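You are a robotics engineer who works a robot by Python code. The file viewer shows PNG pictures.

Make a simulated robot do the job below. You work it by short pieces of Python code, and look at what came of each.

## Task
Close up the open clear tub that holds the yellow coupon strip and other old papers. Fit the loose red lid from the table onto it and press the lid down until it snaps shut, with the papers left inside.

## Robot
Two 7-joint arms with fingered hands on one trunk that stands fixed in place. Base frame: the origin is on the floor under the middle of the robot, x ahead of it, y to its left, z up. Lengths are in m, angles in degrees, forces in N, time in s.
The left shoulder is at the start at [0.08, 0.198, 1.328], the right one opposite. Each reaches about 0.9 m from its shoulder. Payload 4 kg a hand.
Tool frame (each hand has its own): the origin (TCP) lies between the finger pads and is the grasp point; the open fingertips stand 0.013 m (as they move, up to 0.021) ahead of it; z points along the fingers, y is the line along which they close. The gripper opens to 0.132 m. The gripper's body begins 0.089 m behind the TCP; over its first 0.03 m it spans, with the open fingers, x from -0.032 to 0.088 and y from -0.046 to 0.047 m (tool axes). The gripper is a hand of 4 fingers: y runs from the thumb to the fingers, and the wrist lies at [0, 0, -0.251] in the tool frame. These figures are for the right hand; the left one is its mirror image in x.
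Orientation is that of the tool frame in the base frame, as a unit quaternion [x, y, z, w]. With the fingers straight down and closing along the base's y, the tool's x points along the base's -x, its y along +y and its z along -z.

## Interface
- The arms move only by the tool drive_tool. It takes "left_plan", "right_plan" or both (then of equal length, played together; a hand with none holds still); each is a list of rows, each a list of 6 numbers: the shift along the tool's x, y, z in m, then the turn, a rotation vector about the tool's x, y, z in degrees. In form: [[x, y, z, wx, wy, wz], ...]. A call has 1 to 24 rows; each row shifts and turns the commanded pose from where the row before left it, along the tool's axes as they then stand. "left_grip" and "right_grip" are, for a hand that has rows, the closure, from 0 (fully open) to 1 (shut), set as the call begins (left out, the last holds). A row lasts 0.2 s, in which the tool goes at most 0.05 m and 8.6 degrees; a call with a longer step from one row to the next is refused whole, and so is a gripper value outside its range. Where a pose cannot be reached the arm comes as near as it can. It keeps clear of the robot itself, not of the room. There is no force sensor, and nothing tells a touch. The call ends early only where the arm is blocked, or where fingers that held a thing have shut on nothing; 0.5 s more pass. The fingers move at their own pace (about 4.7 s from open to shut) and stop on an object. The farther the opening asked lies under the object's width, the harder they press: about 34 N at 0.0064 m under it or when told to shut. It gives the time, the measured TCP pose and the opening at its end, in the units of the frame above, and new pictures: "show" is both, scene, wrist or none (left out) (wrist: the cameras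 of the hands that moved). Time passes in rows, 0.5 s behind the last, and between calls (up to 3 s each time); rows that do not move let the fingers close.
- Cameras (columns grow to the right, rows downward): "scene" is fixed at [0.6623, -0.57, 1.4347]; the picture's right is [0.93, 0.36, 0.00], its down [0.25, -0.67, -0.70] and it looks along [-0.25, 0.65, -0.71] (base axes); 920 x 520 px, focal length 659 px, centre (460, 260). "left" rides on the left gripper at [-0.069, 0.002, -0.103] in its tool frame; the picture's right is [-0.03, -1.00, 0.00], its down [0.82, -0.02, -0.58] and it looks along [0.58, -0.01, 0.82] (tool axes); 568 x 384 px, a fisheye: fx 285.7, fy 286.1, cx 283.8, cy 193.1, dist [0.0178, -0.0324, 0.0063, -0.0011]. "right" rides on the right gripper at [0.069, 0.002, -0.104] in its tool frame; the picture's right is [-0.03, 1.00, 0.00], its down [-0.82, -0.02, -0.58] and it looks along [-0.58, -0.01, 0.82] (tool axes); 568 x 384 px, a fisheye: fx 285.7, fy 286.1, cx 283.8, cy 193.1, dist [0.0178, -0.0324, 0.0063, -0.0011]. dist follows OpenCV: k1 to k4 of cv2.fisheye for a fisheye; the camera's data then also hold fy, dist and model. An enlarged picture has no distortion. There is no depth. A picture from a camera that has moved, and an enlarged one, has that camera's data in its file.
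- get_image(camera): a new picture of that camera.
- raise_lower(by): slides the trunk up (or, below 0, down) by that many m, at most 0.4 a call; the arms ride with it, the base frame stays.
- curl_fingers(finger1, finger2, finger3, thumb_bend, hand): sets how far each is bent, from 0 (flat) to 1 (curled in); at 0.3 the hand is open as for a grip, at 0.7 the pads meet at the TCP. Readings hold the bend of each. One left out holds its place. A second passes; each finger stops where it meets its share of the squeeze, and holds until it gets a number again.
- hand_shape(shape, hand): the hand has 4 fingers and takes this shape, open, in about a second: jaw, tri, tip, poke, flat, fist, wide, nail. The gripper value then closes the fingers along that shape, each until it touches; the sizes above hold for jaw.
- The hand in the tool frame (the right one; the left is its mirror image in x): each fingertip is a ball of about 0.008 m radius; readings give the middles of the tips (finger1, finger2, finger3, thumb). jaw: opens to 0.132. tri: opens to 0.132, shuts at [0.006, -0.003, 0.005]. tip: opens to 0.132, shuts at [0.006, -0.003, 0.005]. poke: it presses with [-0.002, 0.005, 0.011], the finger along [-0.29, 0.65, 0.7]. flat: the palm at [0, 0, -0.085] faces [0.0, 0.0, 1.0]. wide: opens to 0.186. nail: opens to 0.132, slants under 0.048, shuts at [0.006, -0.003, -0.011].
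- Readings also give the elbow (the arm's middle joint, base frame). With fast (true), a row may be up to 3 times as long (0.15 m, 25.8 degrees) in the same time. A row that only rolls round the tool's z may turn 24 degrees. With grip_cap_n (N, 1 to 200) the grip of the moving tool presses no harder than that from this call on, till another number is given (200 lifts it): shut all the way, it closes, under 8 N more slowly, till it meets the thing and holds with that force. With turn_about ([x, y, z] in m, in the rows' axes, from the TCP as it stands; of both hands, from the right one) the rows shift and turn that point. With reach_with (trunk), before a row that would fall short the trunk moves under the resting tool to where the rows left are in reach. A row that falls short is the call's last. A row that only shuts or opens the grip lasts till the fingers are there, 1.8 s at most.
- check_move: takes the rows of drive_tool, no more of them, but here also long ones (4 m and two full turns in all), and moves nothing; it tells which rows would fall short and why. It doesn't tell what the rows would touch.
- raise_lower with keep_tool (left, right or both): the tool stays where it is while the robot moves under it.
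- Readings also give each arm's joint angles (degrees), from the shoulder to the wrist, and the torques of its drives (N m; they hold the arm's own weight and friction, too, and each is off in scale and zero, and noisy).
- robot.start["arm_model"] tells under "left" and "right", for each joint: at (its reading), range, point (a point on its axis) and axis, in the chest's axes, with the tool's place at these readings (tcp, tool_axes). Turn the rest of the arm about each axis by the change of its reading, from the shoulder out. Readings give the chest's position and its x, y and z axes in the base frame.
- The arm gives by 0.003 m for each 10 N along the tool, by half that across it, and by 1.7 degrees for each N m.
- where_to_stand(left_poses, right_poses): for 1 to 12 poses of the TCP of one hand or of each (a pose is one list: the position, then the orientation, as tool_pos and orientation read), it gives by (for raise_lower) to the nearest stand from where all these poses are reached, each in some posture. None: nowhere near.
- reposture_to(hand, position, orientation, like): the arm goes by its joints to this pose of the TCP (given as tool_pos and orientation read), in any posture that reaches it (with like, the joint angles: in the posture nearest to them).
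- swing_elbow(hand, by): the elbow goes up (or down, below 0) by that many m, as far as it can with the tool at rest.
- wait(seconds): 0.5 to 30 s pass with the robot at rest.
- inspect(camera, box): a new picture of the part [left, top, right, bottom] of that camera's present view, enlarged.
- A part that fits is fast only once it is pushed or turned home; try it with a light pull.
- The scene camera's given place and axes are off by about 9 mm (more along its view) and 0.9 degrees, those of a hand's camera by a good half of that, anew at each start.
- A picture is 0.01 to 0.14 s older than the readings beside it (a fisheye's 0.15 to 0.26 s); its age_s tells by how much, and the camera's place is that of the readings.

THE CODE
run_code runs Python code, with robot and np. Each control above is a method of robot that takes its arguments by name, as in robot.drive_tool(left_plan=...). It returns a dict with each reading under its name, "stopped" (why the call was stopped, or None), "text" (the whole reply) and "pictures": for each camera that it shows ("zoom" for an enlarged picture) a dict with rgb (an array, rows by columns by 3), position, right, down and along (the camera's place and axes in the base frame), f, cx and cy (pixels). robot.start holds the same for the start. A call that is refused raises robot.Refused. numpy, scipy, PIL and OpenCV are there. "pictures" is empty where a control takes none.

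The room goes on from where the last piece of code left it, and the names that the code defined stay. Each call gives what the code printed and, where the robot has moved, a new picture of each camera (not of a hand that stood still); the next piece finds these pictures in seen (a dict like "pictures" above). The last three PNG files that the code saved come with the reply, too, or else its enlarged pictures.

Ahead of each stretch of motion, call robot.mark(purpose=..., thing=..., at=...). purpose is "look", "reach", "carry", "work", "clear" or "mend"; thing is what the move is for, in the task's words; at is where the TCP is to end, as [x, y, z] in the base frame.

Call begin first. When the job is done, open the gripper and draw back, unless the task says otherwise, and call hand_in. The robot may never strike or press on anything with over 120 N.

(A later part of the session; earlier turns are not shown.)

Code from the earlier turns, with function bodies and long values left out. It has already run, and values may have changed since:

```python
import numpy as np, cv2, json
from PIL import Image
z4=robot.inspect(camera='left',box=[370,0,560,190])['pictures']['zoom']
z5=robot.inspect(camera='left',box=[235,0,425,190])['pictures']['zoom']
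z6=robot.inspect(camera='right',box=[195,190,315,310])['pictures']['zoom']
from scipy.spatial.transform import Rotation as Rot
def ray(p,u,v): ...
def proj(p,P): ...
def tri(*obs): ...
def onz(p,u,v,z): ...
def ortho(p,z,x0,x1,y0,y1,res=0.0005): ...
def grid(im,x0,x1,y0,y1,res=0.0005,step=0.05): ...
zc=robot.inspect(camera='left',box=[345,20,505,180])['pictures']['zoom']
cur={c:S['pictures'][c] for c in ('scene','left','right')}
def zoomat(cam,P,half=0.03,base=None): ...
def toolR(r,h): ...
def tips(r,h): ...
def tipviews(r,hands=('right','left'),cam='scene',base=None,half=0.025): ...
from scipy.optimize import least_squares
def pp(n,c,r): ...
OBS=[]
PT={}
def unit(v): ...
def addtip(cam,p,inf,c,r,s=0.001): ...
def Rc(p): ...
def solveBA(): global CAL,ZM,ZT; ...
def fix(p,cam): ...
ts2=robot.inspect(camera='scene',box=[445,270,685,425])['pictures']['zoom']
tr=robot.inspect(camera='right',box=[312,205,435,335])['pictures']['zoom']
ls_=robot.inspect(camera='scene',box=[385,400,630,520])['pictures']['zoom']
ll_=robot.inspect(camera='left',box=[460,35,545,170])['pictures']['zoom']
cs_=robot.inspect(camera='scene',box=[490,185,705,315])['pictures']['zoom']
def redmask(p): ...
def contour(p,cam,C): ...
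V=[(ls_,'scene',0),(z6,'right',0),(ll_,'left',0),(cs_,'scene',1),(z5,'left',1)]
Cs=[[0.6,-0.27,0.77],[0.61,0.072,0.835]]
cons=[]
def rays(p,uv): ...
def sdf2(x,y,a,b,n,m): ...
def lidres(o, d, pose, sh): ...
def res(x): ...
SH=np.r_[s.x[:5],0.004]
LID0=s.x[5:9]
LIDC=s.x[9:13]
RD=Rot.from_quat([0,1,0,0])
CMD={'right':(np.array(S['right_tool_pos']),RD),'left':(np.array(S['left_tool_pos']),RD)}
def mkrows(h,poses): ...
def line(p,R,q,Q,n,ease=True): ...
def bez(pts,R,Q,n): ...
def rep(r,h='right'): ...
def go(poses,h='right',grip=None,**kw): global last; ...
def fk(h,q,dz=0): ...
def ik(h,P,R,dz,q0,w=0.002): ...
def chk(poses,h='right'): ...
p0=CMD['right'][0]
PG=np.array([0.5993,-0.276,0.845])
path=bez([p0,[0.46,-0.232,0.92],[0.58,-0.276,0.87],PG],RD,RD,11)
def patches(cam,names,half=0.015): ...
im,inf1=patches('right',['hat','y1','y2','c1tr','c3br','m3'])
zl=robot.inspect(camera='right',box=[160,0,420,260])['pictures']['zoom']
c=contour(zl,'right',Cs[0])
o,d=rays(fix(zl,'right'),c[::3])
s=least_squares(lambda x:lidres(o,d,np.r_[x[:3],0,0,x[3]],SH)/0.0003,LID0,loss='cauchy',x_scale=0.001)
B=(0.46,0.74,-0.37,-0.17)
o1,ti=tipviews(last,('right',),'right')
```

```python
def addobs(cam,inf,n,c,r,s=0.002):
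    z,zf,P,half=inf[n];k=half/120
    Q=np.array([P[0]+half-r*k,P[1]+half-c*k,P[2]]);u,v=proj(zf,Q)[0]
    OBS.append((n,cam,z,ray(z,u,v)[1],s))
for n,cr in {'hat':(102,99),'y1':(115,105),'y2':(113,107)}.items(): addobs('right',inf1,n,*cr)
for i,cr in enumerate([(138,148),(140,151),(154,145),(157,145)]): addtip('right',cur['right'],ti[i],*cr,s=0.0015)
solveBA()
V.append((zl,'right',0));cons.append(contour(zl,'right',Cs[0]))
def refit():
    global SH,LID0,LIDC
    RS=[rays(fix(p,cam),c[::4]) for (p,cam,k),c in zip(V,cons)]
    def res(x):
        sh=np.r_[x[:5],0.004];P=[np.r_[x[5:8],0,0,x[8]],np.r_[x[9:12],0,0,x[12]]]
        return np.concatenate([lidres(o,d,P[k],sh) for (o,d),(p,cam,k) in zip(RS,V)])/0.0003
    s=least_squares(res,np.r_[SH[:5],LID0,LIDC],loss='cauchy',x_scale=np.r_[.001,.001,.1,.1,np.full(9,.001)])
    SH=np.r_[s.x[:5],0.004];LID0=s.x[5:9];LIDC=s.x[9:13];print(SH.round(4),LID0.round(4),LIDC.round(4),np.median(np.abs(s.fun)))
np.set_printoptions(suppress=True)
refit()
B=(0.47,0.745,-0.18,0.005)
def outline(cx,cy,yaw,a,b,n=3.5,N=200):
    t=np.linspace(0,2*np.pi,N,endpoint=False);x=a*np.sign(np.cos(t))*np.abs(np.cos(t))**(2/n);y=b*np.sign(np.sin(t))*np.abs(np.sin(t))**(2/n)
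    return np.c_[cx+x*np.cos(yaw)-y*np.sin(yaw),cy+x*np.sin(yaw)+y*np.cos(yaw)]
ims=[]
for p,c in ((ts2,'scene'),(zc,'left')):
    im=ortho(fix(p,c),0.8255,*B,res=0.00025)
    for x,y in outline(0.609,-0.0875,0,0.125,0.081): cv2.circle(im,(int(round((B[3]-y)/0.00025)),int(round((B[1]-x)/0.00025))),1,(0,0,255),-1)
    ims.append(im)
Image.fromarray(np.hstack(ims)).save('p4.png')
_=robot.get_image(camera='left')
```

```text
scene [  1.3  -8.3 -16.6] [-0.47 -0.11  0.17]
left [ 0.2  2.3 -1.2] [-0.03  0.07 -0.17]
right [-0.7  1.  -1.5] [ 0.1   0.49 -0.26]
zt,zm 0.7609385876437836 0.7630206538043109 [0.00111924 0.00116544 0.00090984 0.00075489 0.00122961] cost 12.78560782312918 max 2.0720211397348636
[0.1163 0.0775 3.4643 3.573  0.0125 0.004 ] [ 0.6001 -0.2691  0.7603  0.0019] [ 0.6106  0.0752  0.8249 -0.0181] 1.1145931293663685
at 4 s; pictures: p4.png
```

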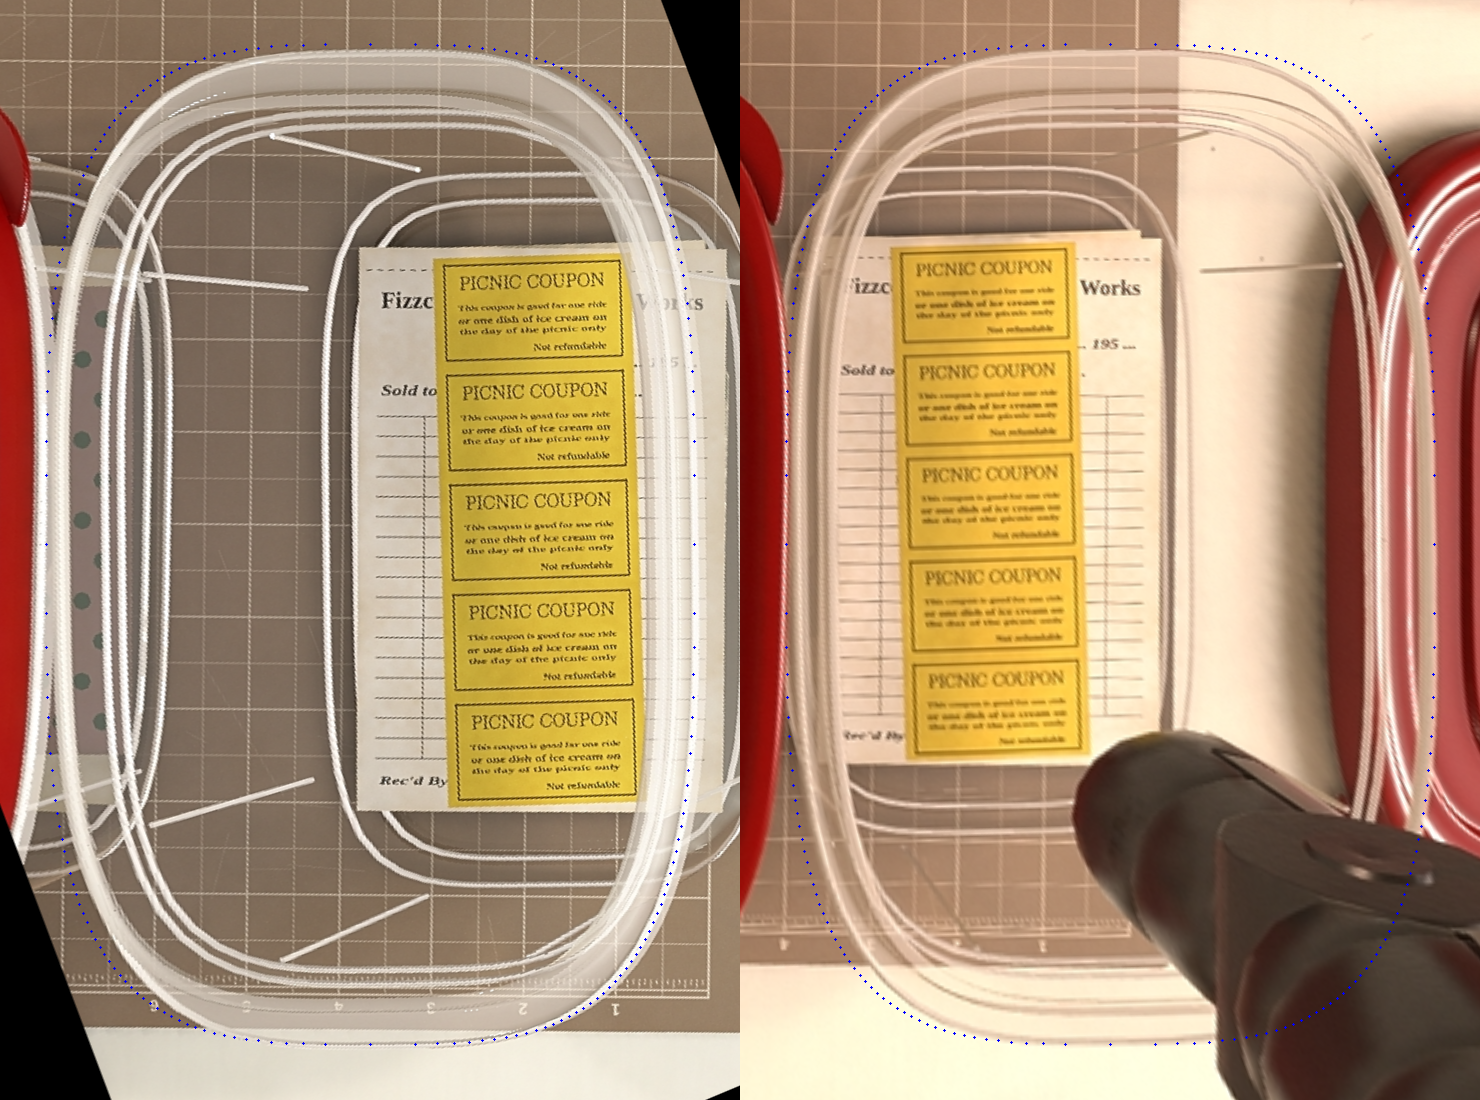

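```python
robot.mark(purpose='reach',thing='loose red lid',at=[0.6002,-0.2688,0.767])
r=go([([0.6,-0.2755,0.832],RD),([0.6002,-0.275,0.815],RD),([0.6002,-0.2735,0.798],RD),([0.6002,-0.271,0.785],RD),([0.6002,-0.2692,0.776],RD),([0.6002,-0.2688,0.770],RD),([0.6002,-0.2688,0.767],RD)])
```

```text
t 6.1 stop None pos [0.599, -0.2694, 0.7692] cmd [ 0.6002 -0.2688  0.767 ] rot [0.11 0.11 0.  ] w 0.169
  tips [[0.0182, 0.0935, -0.0073], [-0.0179, 0.0932, -0.0063], [-0.0182, -0.0931, -0.0067], [0.0185, -0.0929, -0.0076]] bend [0.12, 0.12, 0.12, 0.01]
  tipsz [0.7767 0.7757 0.7757 0.7767] q [7.9, 25.8, 21.3, 37.1, 148.6, 101.4, 50.7] tau [-0.12, 16.61, 17.5, 8.33, -0.1, 0.06, -0.01] chest [0.0042, -0.0007, 1.3261]
at 6 s; pictures: scene, right
```

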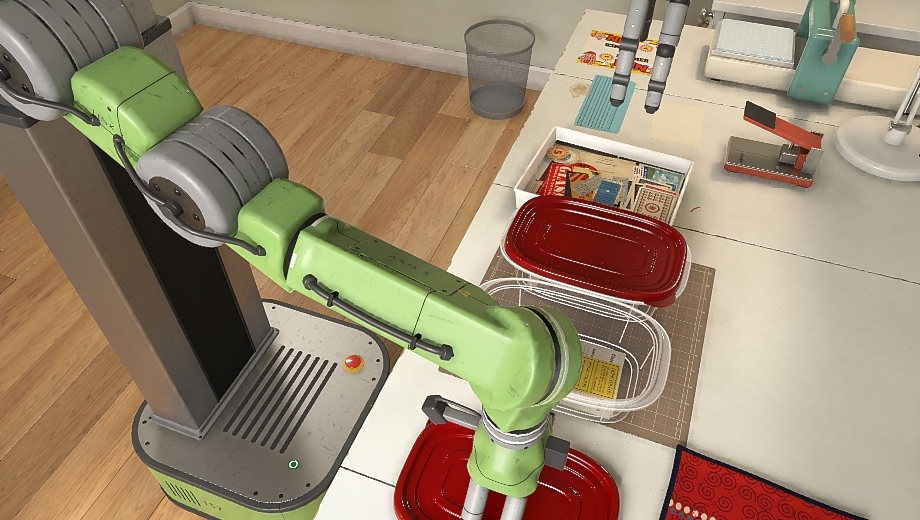

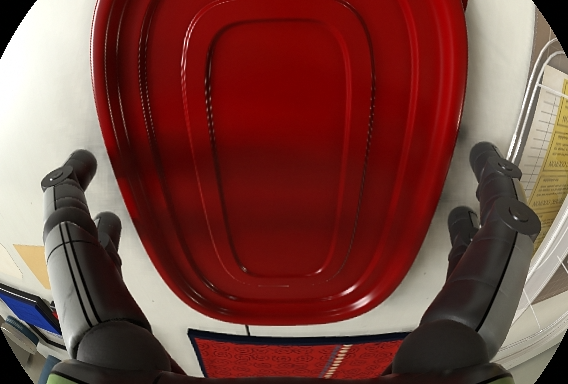

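```python
cur['right']=seen['right']
zl2=robot.inspect(camera='right',box=[110,20,460,335])['pictures']['zoom']
c=contour(zl2,'right',Cs[0]);o,d=rays(fix(zl2,'right'),c[::3])
s=least_squares(lambda x:lidres(o,d,np.r_[x[:3],0,0,x[3]],SH)/0.0003,LID0,loss='cauchy',x_scale=0.001);print(s.x.round(4),np.median(np.abs(s.fun)))
zz=robot.inspect(camera='left',box=[440,40,560,160])['pictures']['zoom']
```

```text
[ 0.5993 -0.2709  0.7612  0.0025] 0.47846065886678235
at 6 s; pictures: 110_zoom.png, 111_zoom.png
```

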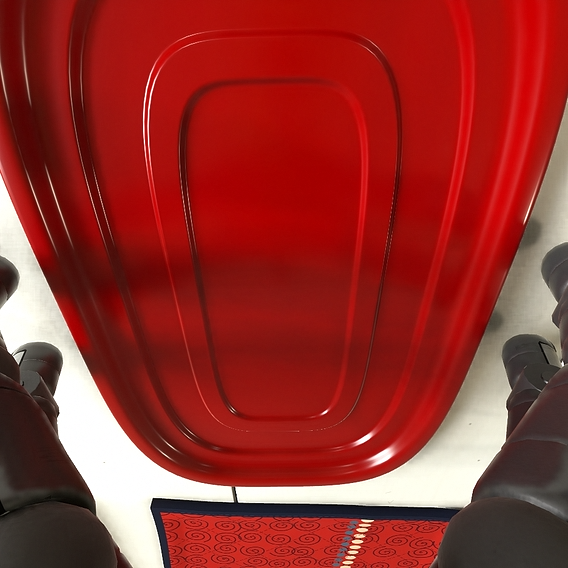

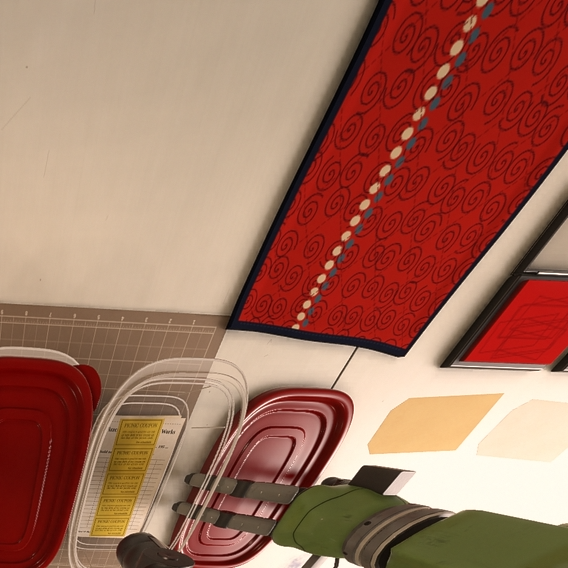

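```python
P=[0.6004,-0.2695,0.7648]
robot.mark(purpose='reach',thing='loose red lid',at=P)
r=go([(P,RD)]*5,grip=0.25,grip_cap_n=14)
def lidinhand(r,box=[110,20,460,335]):
    z=robot.inspect(camera='right',box=box)['pictures']['zoom']
    T=np.array(r['right_tool_pos']);c=contour(z,'right',T);o,d=rays(fix(z,'right'),c[::3])
    Rh=Rot.from_quat(r['right_orientation'])*RD.inv()
    x0=np.r_[T-[0,0,0.006],Rh.as_rotvec()]
    s=least_squares(lambda x:np.r_[lidres(o,d,x,SH)/0.0003,(x[3:5]-x0[3:5])/0.02],x0,loss='cauchy',x_scale=0.001)
    s2=least_squares(lambda x:lidres(o,d,np.r_[x[:3],x0[3:5],x[3]],SH)/0.0003,x0[[0,1,2,5]],loss='cauchy',x_scale=0.001)
    print('lid',s.x[:3].round(4),np.degrees(s.x[3:]).round(2),'rel',Rh.inv().apply(s.x[:3]-T).round(4),np.median(np.abs(s.fun)))
    print('lid (hand tilt)',s2.x[:3].round(4),np.degrees(s2.x[3]).round(2),'rel',Rh.inv().apply(s2.x[:3]-T).round(4),np.median(np.abs(s2.fun)))
    return z,s.x
zg,_=lidinhand(r)
```

```text
t 7.3 stop None pos [0.6003, -0.2689, 0.7676] cmd [ 0.6004 -0.2695  0.7648] rot [0.23 0.23 0.  ] w 0.1561
  tips [[0.0183, 0.0845, -0.0011], [-0.0174, 0.083, -0.0004], [-0.018, -0.0841, -0.0008], [0.018, -0.0847, -0.0013]] bend [0.21, 0.21, 0.21, 0.15]
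  tipsz [0.7691 0.7683 0.768  0.7686] q [7.9, 26.1, 20.9, 36.9, 148.9, 101.0, 50.8] tau [0.25, 16.22, 15.97, 7.1, -0.2, -0.05, 0.02] chest [0.0038, -0.0004, 1.3262]
lid [ 0.5989 -0.2689  0.7602] [ 0.16 -0.11 -0.21] rel [-0.0014  0.     -0.0074] 0.6196846084639902
lid (hand tilt) [ 0.6002 -0.269   0.7602] -0.21 rel [-0.0001 -0.0001 -0.0074] 0.7901558800595823
at 7 s; pictures: scene, right, 113_zoom.png
```

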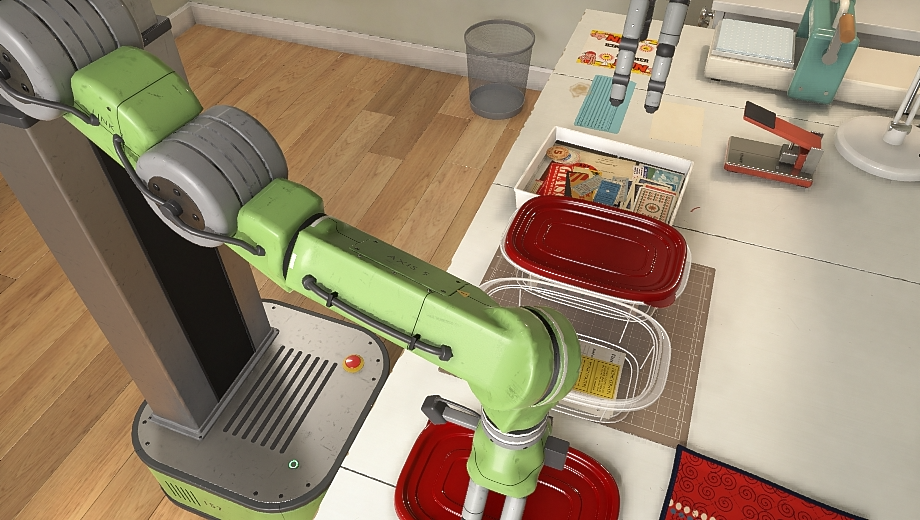

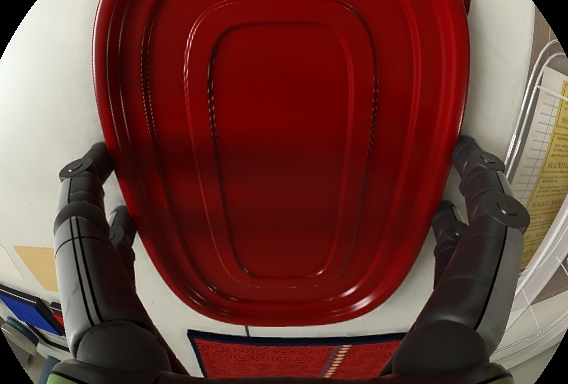

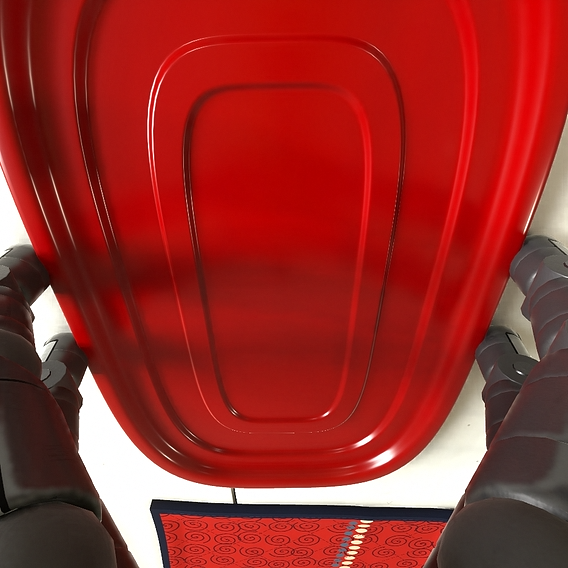

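```python
robot.mark(purpose='carry',thing='loose red lid',at=[0.608,-0.087,0.84])
r=go([([0.6004,-0.2697,0.769],RD),([0.6004,-0.270,0.776],RD),([0.6004,-0.271,0.786],RD),([0.6004,-0.272,0.797],RD)])
zg,x=lidinhand(r)
if x[2]>0.785 and np.abs(np.degrees(x[3:5])).max()<3 and r['right_gripper_width']>0.15:
    path=bez([CMD['right'][0],[0.6004,-0.276,0.875],[0.603,-0.27,0.885],[0.608,-0.11,0.885],[0.6085,-0.087,0.865]],RD,RD,12)
    print(np.array([p for p,_ in path]).round(3));c=chk(path);print(c)
    if c.startswith('every'):
        r=go(path);zg,x=lidinhand(r)
        zz=robot.inspect(camera='left',box=[345,0,525,180])['pictures']['zoom']
```

```text
t 8.6 stop None pos [0.5974, -0.2723, 0.7971] cmd [ 0.6004 -0.272   0.797 ] rot [0.11 0.23 0.  ] w 0.156
  tips [[0.0183, 0.0845, -0.0011], [-0.0174, 0.083, -0.0004], [-0.018, -0.0841, -0.0008], [0.018, -0.0847, -0.0013]] bend [0.21, 0.21, 0.21, 0.15]
  tipsz [0.7984 0.7976 0.7977 0.7983] q [8.2, 22.6, 26.7, 39.9, 145.4, 108.2, 47.2] tau [-0.31, 17.2, 18.18, 8.01, -0.12, 0.04, -0.05] chest [0.0041, -0.0007, 1.3261]
lid [ 0.5981 -0.2715  0.7883] [ 0.25  0.02 -0.18] rel [ 0.0008  0.0008 -0.0088] 0.8083018671416582
lid (hand tilt) [ 0.5992 -0.2714  0.7883] -0.16 rel [ 0.0018  0.0009 -0.0088] 0.902667427484563
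[[ 0.6   -0.272  0.808]
 [ 0.601 -0.272  0.824]
 [ 0.601 -0.269  0.844]
 [ 0.602 -0.256  0.863]
 [ 0.603 -0.233  0.873]
 [ 0.604 -0.207  0.878]
 [ 0.605 -0.181  0.879]
 [ 0.606 -0.156  0.879]
 [ 0.607 -0.132  0.877]
 [ 0.608 -0.112  0.874]
 [ 0.608 -0.097  0.87 ]
 [ 0.608 -0.087  0.865]]
every row is in reach
t 11.5 stop None pos [0.6072, -0.0863, 0.8653] cmd [ 0.6085 -0.087   0.865 ] rot [-0.11  0.    0.11] w 0.1536
  tips [[0.018, 0.0847, -0.0023], [-0.0178, 0.0839, -0.0028], [-0.0174, -0.0825, -0.0015], [0.0181, -0.0829, -0.0001]] bend [0.2, 0.21, 0.22, 0.18]
  tipsz [0.8674 0.8679 0.867  0.8656] q [-12.1, 24.5, 31.0, 43.0, 137.9, 121.9, 60.1] tau [0.19, 17.04, 18.76, 8.52, -0.02, 0.04, -0.03] chest [0.0039, 0.0014, 1.3282]
lid [ 0.6037 -0.0842  0.8578] [-0.56 -1.28 -0.55] rel [-0.0035  0.0022 -0.0075] 21.420883906209504
lid (hand tilt) [ 0.6087 -0.0845  0.8576] -0.32 rel [ 0.0015  0.0019 -0.0077] 22.755000200911052
at 11 s; pictures: scene, right, 116_zoom.png, 119_zoom.png, 120_zoom.png
```

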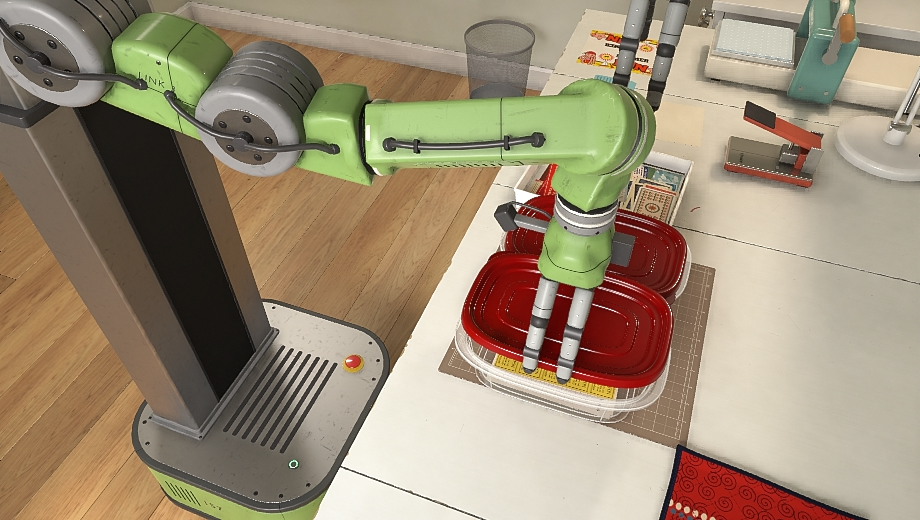

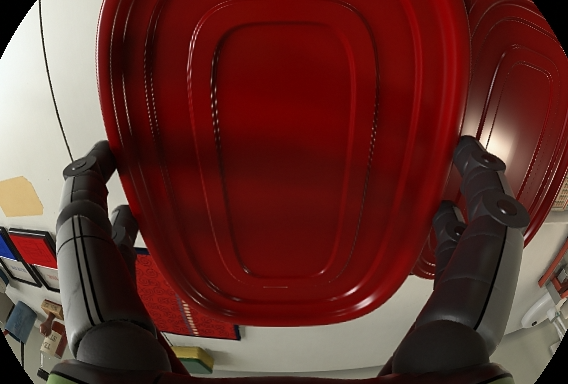

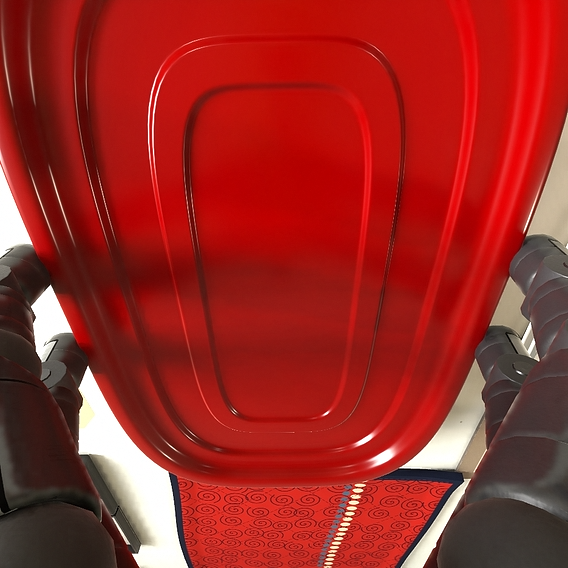

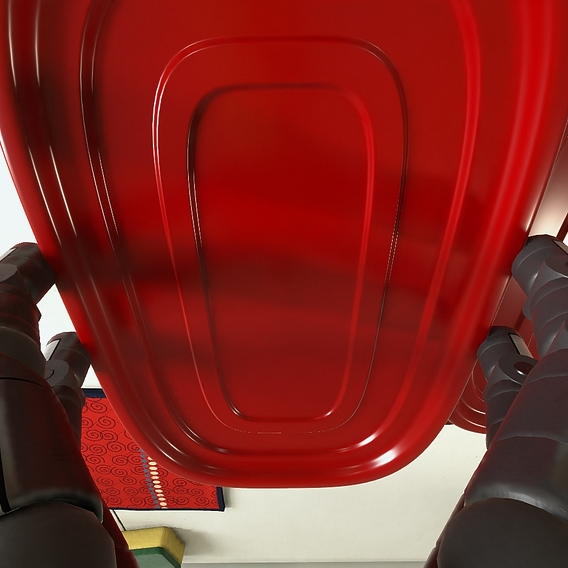

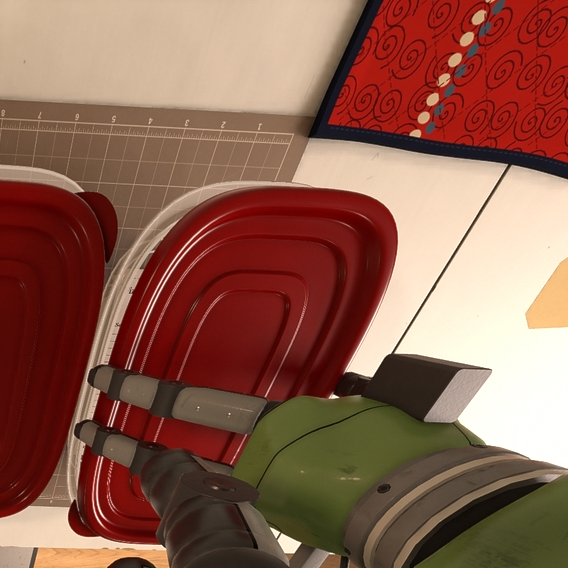

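```python
from scipy.ndimage import map_coordinates, gaussian_filter
from scipy.optimize import minimize
TV=[(fix(ts2,'scene'),1.5),(fix(zc,'left'),1.0),(fix(tr,'right'),1.2)]
def ridge(p,s):
    g=p['rgb'][...,2].astype(float);return np.clip(gaussian_filter(g,s)-gaussian_filter(g,s*3),-15,15)
RG=[ridge(p,s) for p,s in TV]
def score(x,use=(0,1,2)):
    xy=outline(x[0],x[1],x[2],x[3],x[4],x[6],600);P=np.c_[xy,np.full(len(xy),x[5])]
    w=np.linalg.norm(np.roll(xy,1,0)-np.roll(xy,-1,0),axis=1);w/=w.sum();t=0
    for i in use:
        uv=proj(TV[i][0],P);t+=w@map_coordinates(RG[i],[uv[:,1],uv[:,0]],order=1)
    return -t
sc_=np.array([.001,.001,.01,.001,.001,.001,.2])
fits=[]
for a,b,z in ((0.105,0.066,0.818),(0.106,0.067,0.8195),(0.109,0.070,0.821),(0.097,0.058,0.769),(0.1235,0.0795,0.8255)):
    best=None
    for k in range(8):
        x0=np.array([0.608,-0.0872,0.005,a,b,z,3.6])+np.random.randn(7)*sc_*0.6
        s=minimize(lambda u:score(x0+u*sc_),np.zeros(7),method='Nelder-Mead',options={'initial_simplex':np.vstack([np.zeros(7),np.eye(7)*0.7]),'maxfev':900})
        if best is None or s.fun<best[0]: best=(s.fun,x0+s.x*sc_)
    print(round(best[0],1),best[1].round(4));fits.append(best[1])
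im=ts2['rgb'].copy()
for x in fits:
    xy=outline(x[0],x[1],x[2],x[3],x[4],x[6],150)
    for u,v in proj(TV[0][0],np.c_[xy,np.full(len(xy),x[5])]): cv2.circle(im,(int(round(u)),int(round(v))),1,(0,0,255),-1)
Image.fromarray(im).save('p5.png')
hs=robot.inspect(camera='scene',box=[445,240,685,425])['pictures']['zoom']
Image.fromarray(hs['rgb']).save('p6.png')
print(last['left_tool_pos'],last['left_orientation'],zz['position'],zz['along'])
```

```text
-16.7 [ 0.6109 -0.0862  0.0026  0.103   0.0654  0.8196  3.8928]
-28.0 [ 0.608  -0.0889  0.0131  0.1064  0.0679  0.8199  3.8112]
-26.4 [ 0.6078 -0.0888  0.0144  0.1096  0.0691  0.823   3.6826]
-25.9 [ 0.6079 -0.0855  0.0112  0.0975  0.0564  0.7653  4.2909]
-28.5 [ 0.6074 -0.0894  0.0152  0.1247  0.0795  0.8251  3.2008]
[0.6223, 0.1292, 1.0699] [0.0, 1.0, 0.0, 0.0] [0.6914 0.1311 1.1746] [-0.58   -0.0161 -0.8144]
at 11 s; pictures: p5.png, p6.png
```

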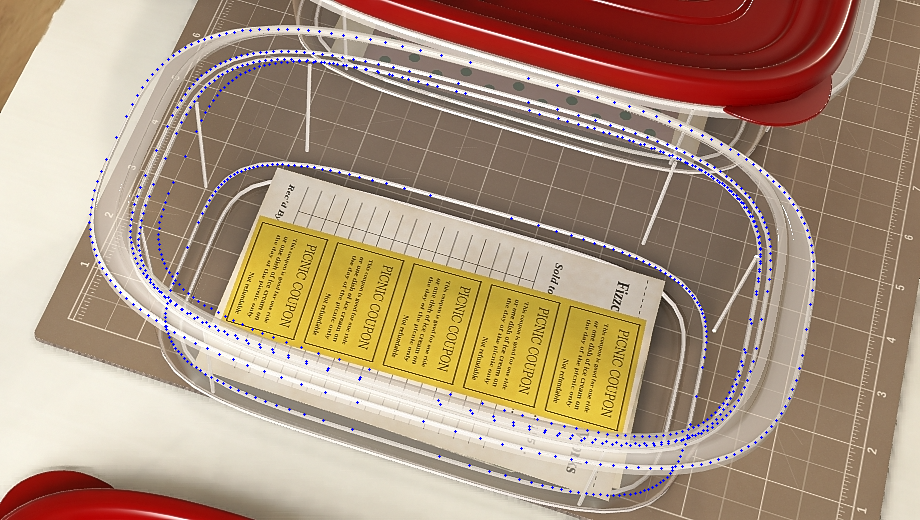

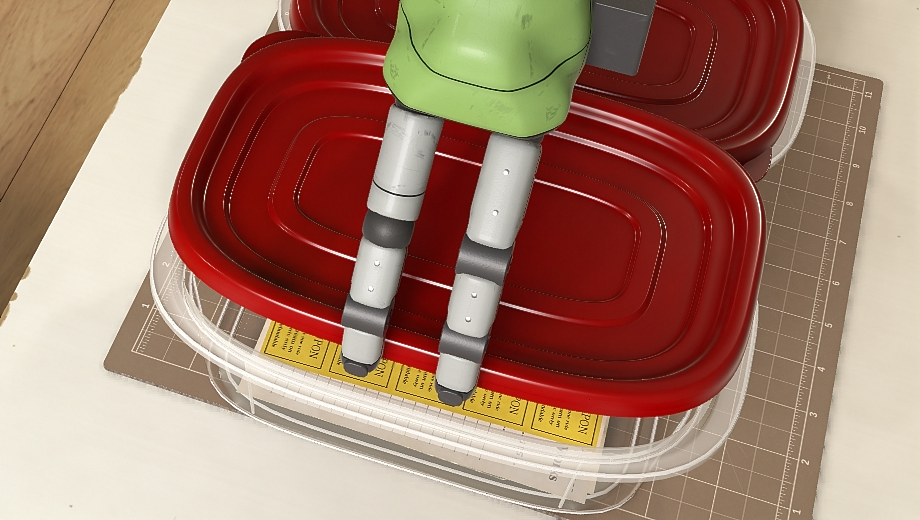

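```python
# re-register the left camera against its start view by static features
def reg_left(znew):
    B=(0.60,0.80,-0.26,0.02);res=0.0004
    a=ortho(fix(z4,'left'),0.763,*B,res=res);out=[]
    zf=fix(znew,'left');b=ortho(zf,0.763,*B,res=res)
    for (x,y) in ((0.765,-0.02),(0.765,-0.07),(0.765,-0.125)):
        r,c=int((B[1]-x)/res),int((B[3]-y)/res)
        A=cv2.cvtColor(a[r-35:r+35,c-50:c+50],cv2.COLOR_RGB2GRAY).astype(np.float32);Bb=cv2.GaussianBlur(cv2.cvtColor(b[r-35:r+35,c-50:c+50],cv2.COLOR_RGB2GRAY).astype(np.float32),(0,0),1)
        W=np.eye(2,3,dtype=np.float32)
        try: cc,W=cv2.findTransformECC(A,Bb,W,cv2.MOTION_TRANSLATION);out.append([W[1,2]*res,W[0,2]*res,cc])
        except Exception as e: pass
    out=np.array(out);sh=np.median(out[:,:2],axis=0);print('left reg',out.round(4).tolist())
    zf['position']=zf['position']+np.r_[sh,0];return zf
def sil_points(p,pose,N=240):
    # silhouette of the lid model in picture p: hull points and outward normals
    a,b,n,m,h,r=SH;R=Rot.from_rotvec(pose[3:6]).as_matrix();P=[]
    for z,w in [(0,0)]+[(h-r+r*np.sin(t),r-r*np.cos(t)) for t in np.linspace(0,np.pi/2,7)]:
        xy=outline(0,0,0,a-w,b-w,(n+m)/2,400);P.append(np.c_[xy,np.full(400,z)])
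    uv=proj(p,np.vstack(P)@R.T+pose[:3]).astype(np.float32);H=cv2.convexHull(uv)[:,0,:].astype(float);H=np.vstack([H,H[:1]])
    s=np.r_[0,np.cumsum(np.linalg.norm(np.diff(H,axis=0),axis=1))];t=np.linspace(0,s[-1],N,endpoint=False)
    Q=np.c_[np.interp(t,s,H[:,0]),np.interp(t,s,H[:,1])];T=np.roll(Q,-1,0)-np.roll(Q,1,0);Nn=np.c_[T[:,1],-T[:,0]];Nn/=np.linalg.norm(Nn,axis=1)[:,None]
    if np.mean(np.sum(Nn*(Q-Q.mean(0)),1))<0: Nn=-Nn
    return Q,Nn
def edges(p,pose,L=14):
    Q,Nn=sil_points(p,pose);im=p['rgb'].astype(float);H,W=im.shape[:2];t=np.arange(-L,L+.01,0.25);out=[]
    for q,n in zip(Q,Nn):
        uv=q+t[:,None]*n
        if uv.min()<1 or uv[:,0].max()>W-2 or uv[:,1].max()>H-2: continue
        R,G=[map_coordinates(im[...,k],[uv[:,1],uv[:,0]],order=1) for k in (0,1)]
        red=R>1.75*G+5
        if red[:12].mean()<0.7 or red[-20:].any(): continue
        i=np.where(red)[0][-1];g=G[min(i+10,len(t)-1)]
        if g<80: continue
        j=i-4+np.argmax(G[i-4:]>(g+15)/2);out.append(uv[j])
    return np.array(out)
def fitlid(views,pose,name=None):
    for L in (14,8):
        E=[edges(p,pose,L) for p in views];RS=[rays(p,e) for p,e in zip(views,E)]
        s=least_squares(lambda x:np.concatenate([lidres(o,d,x,SH) for o,d in RS])/0.0003,pose,loss='cauchy',x_scale=[.001]*3+[.01]*3);pose=s.x
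    print('lid',pose[:3].round(4),np.degrees(pose[3:]).round(2),[len(e) for e in E],np.median(np.abs(s.fun)).round(2))
    if name:
        ims=[]
        for p,e in zip(views,E):
            im=np.zeros((568,p['rgb'].shape[1],3),np.uint8);im[:p['rgb'].shape[0]]=p['rgb']
            for u,v in sil_points(p,pose)[0]: cv2.circle(im,(int(round(u)),int(round(v))),1,(0,0,255),-1)
            for u,v in e: cv2.circle(im,(int(round(u)),int(round(v))),1,(0,255,0),-1)
            ims.append(im)
        Image.fromarray(np.hstack(ims)).save(name)
    return pose
zf=reg_left(zz)
pose=fitlid([fix(hs,'scene'),zf],np.array([0.608,-0.0855,0.857,0,0,0]),'p7.png')
pose3=fitlid([fix(hs,'scene'),zf,fix(zg,'right')],pose)
print('ref closed');fitlid([fix(cs_,'scene'),fix(z5,'left')],np.r_[LIDC[:3],0,0,LIDC[3]])
print('ref loose');fitlid([fix(ls_,'scene'),fix(ll_,'left'),fix(z6,'right')],np.r_[LID0[:3],0,0,LID0[3]])
B=(0.58,0.635,-0.18,0.005)
ims=[grid(ortho(fix(p,c),0.8255,*B,res=0.000125),*B,res=0.000125,step=0.01) for p,c in ((ts2,'scene'),(zc,'left'),(tr,'right'))]
Image.fromarray(np.vstack(ims)).save('p8.png')
Image.fromarray(np.hstack([tr['rgb'],zc['rgb']])).save('p9.png')
_=robot.get_image(camera='left')
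```

```text
left reg [[0.0012, 0.0008, 0.9959], [0.001, 0.0009, 0.9886], [0.0009, 0.0008, 0.9851]]
lid [ 0.6092 -0.0851  0.8593] [ 0.36 -0.26 -0.06] [131, 155] 0.69
lid [ 0.6086 -0.0854  0.8589] [-0.23  0.23  0.12] [131, 155, 36] 0.98
ref closed
lid [0.6111 0.0749 0.8252] [ 0.26  0.34 -0.74] [176, 170] 0.67
ref loose
lid [ 0.5999 -0.2694  0.7607] [ 0.53 -0.21 -0.01] [113, 127, 214] 0.66
at 11 s; pictures: p7.png, p8.png, p9.png
```

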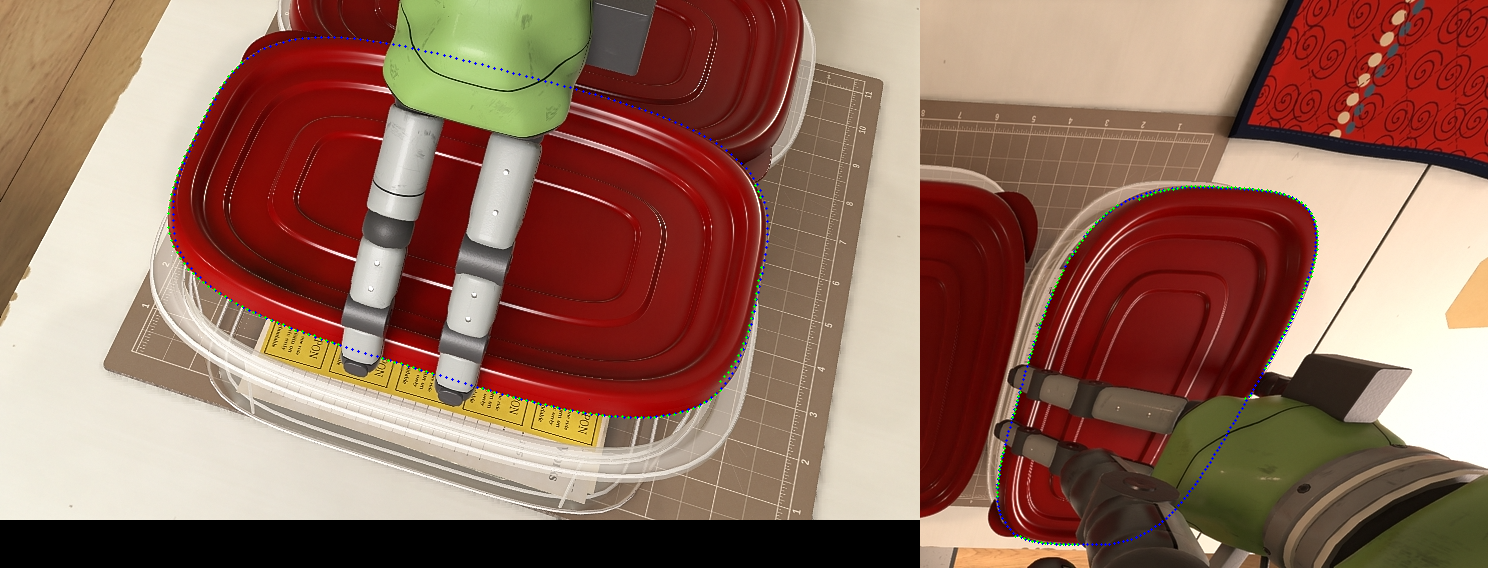

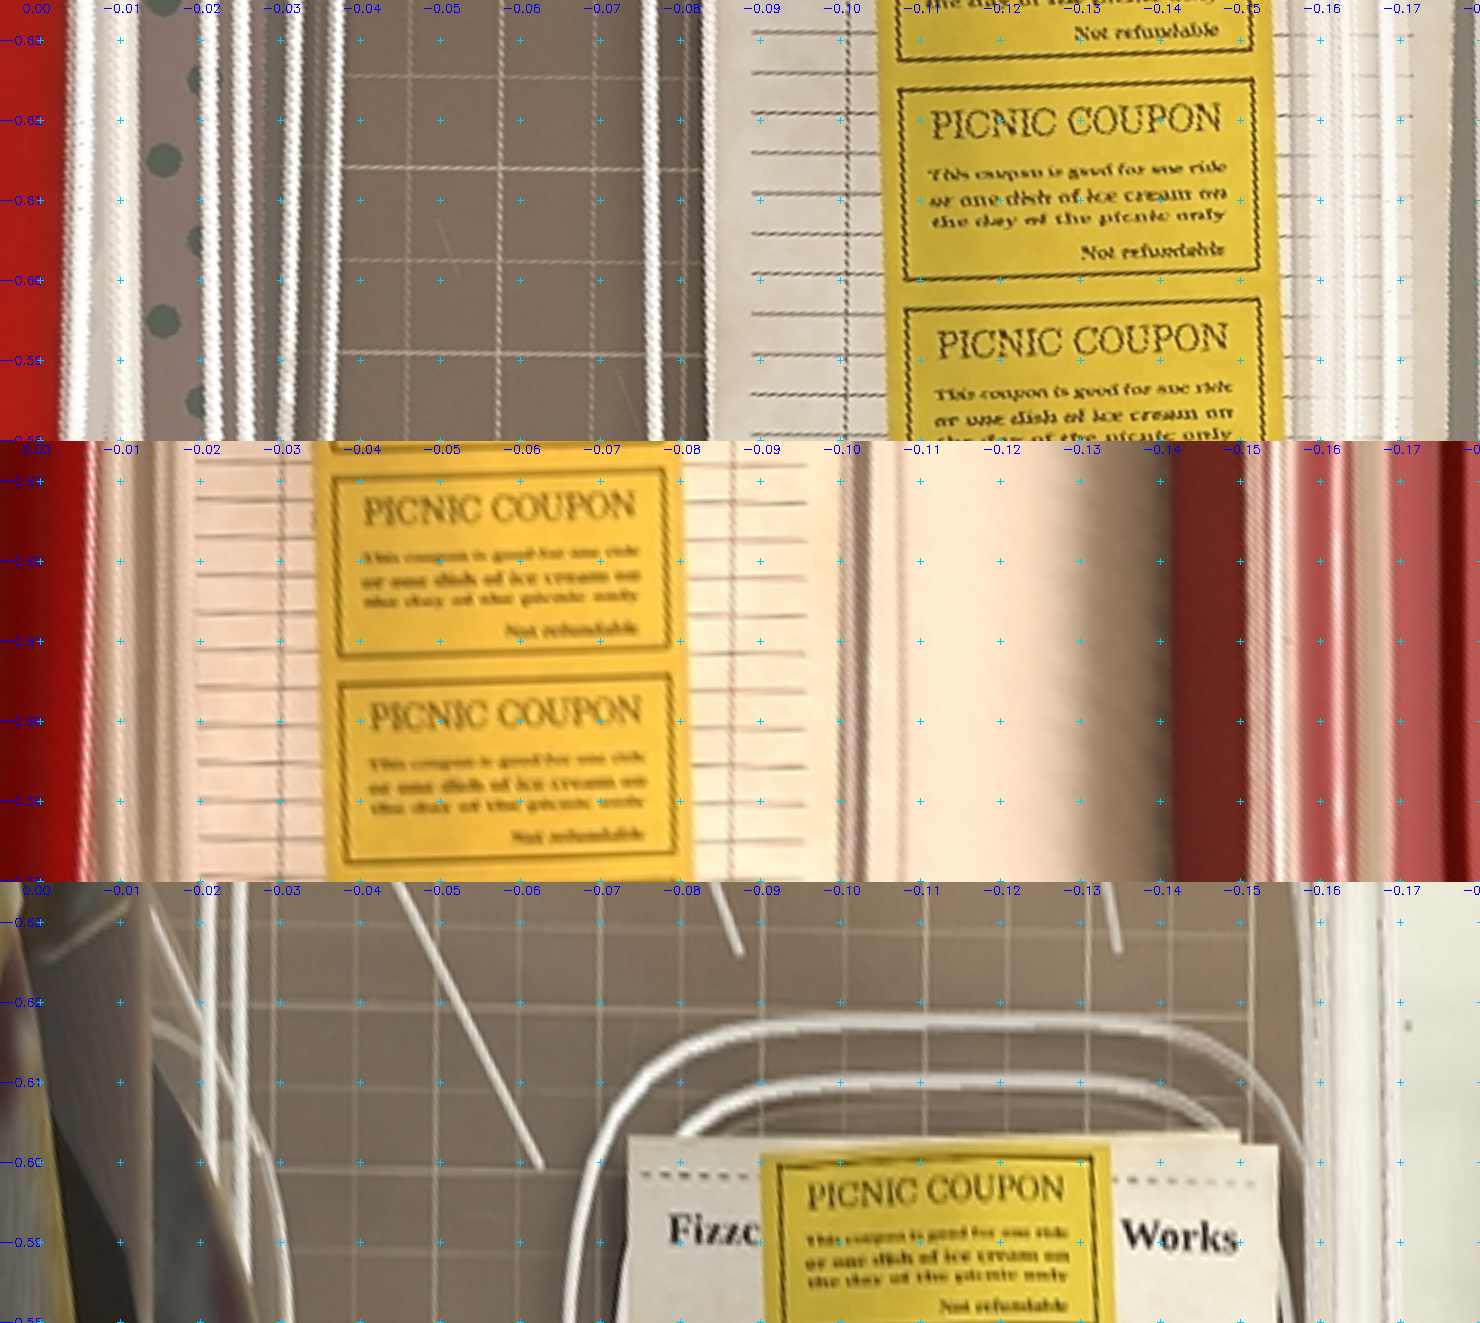

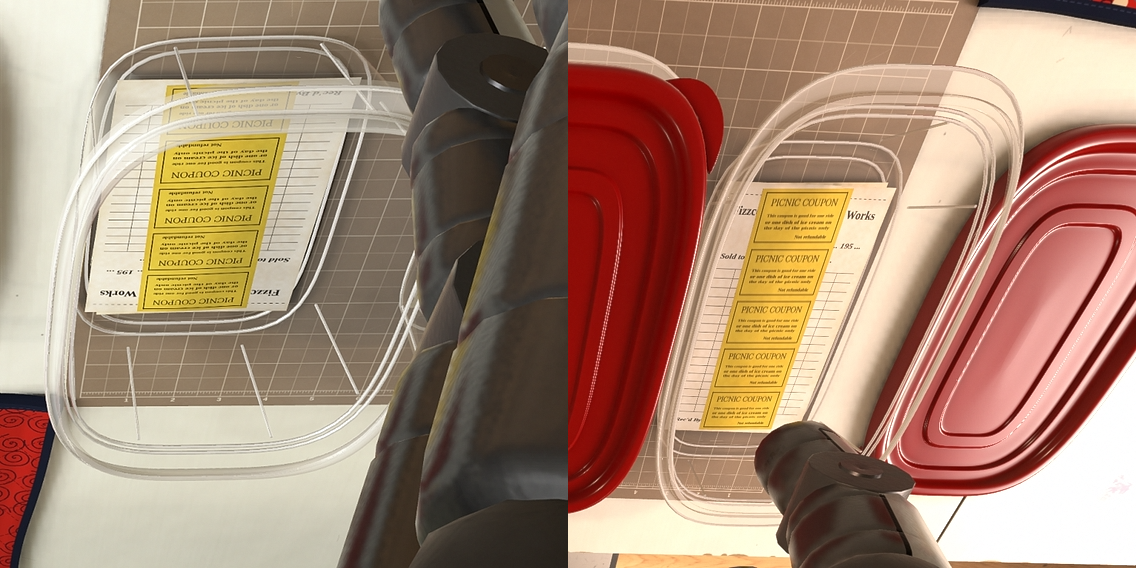

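```python
TUB=np.array([0.6078,-0.0888]);YAW=0.75
RY=Rot.from_euler('z',YAW,degrees=True)*RD
RT=Rot.from_euler('z',YAW,degrees=True)*Rot.from_euler('x',3.4,degrees=True)*RD
robot.mark(purpose='carry',thing='loose red lid',at=[0.6073,-0.090,0.838])
r=go(line(*CMD['right'],[0.6073,-0.0902,0.8445],RT,5))
def look(pose,name):
    global hs,zz,zf
    hs=robot.inspect(camera='scene',box=[445,255,685,425])['pictures']['zoom']
    zz=robot.inspect(camera='left',box=[345,0,505,175])['pictures']['zoom'];zf=reg_left(zz)
    return fitlid([fix(hs,'scene'),zf],np.array(pose),name)
pose=look([0.608,-0.0888,0.8395,np.radians(3.4),0,np.radians(YAW)],'q1.png')
```

```text
t 12.9 stop None pos [0.607, -0.0897, 0.8452] cmd [ 0.6073 -0.0902  0.8445] rot [3.44 0.   0.69] w 0.1537
  tips [[0.0171, 0.0841, -0.002], [-0.0177, 0.0831, -0.0004], [-0.0174, -0.0825, -0.0015], [0.0181, -0.0829, -0.0001]] bend [0.21, 0.21, 0.22, 0.18]
  tipsz [0.8522 0.8506 0.8418 0.8403] q [-10.1, 23.9, 28.3, 44.2, 143.8, 117.5, 60.2] tau [0.15, 16.63, 18.58, 8.75, 0.04, -0.04, 0.08] chest [0.004, 0.0012, 1.3282]
left reg [[0.0011, 0.0008, 0.9941], [0.0008, 0.0008, 0.9871], [0.0007, 0.0006, 0.9866]]
lid [ 0.6083 -0.0881  0.8375] [ 3.18 -0.38  0.72] [141, 145] 0.57
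at 13 s; pictures: scene, right, q1.png
```

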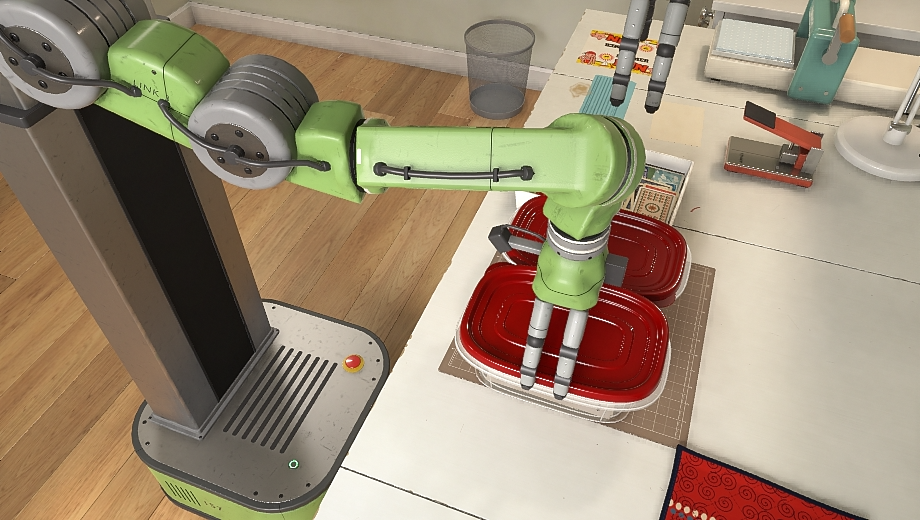

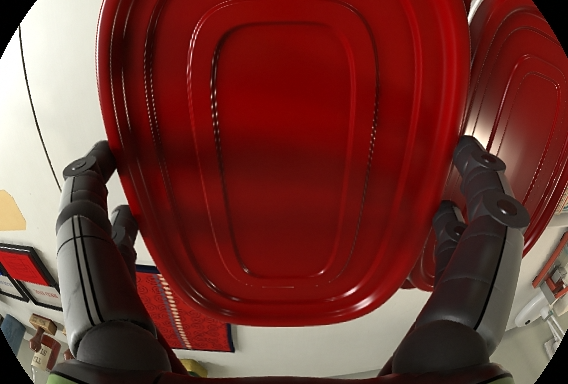

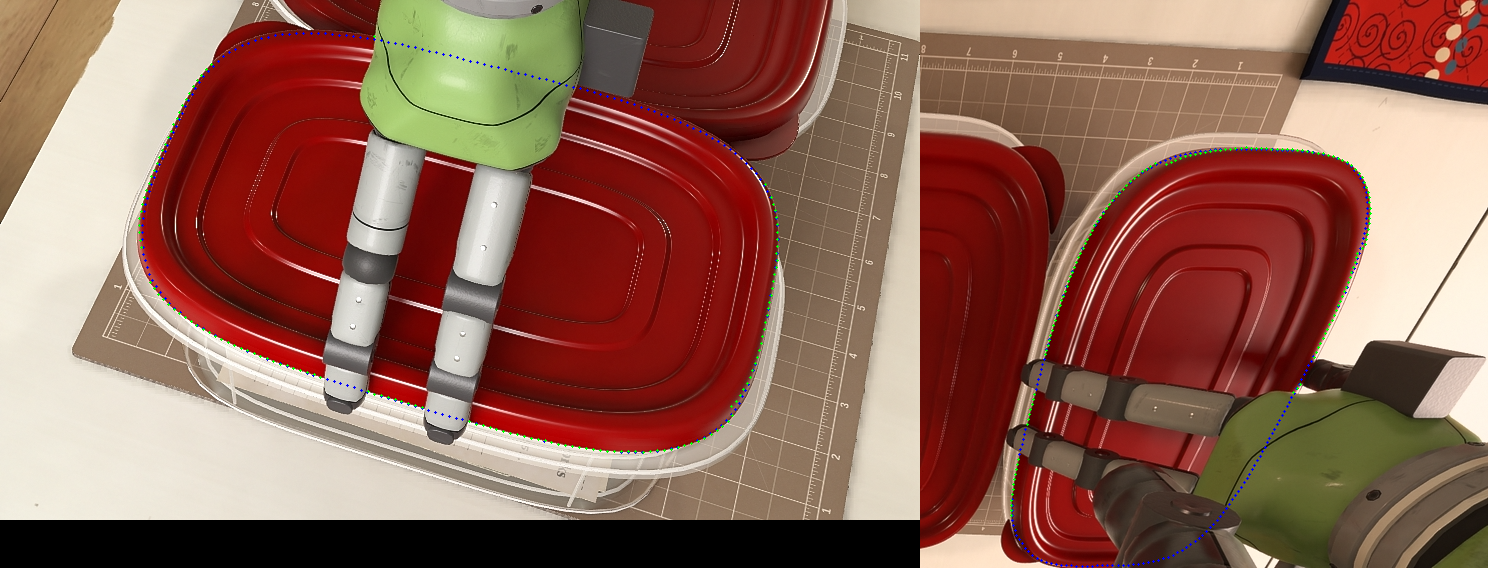

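```python
robot.mark(purpose='carry',thing='loose red lid',at=[0.607,-0.0908,0.840])
r=go([([0.607,-0.0908,0.8425],RT),([0.607,-0.0908,0.841],RT),([0.607,-0.0908,0.840],RT)])
pose=look([0.608,-0.0888,0.8335,np.radians(3.2),0,np.radians(YAW)],'q2.png')
Image.fromarray(robot.inspect(camera='right',box=[410,115,510,245])['pictures']['zoom']['rgb']).save('q3.png')
```

```text
t 13.9 stop None pos [0.6058, -0.0913, 0.8404] cmd [ 0.607  -0.0908  0.84  ] rot [ 3.44 -0.11  0.69] w 0.1544
  tips [[0.0171, 0.0841, -0.002], [-0.0177, 0.0831, -0.0004], [-0.0174, -0.0825, -0.0015], [0.0181, -0.0829, -0.0001]] bend [0.21, 0.21, 0.22, 0.18]
  tipsz [0.8474 0.8458 0.837  0.8355] q [-10.0, 23.8, 27.9, 44.3, 144.3, 116.7, 60.6] tau [-0.2, 17.46, 18.02, 7.76, -0.04, 0.09, 0.02] chest [0.0039, 0.0011, 1.3282]
left reg [[0.0011, 0.0009, 0.9886], [0.0009, 0.0009, 0.9708], [0.0008, 0.0007, 0.987]]
lid [ 0.607  -0.089   0.8332] [ 3.76 -0.69  0.72] [141, 130] 0.75
at 14 s; pictures: scene, right, q2.png, q3.png
```

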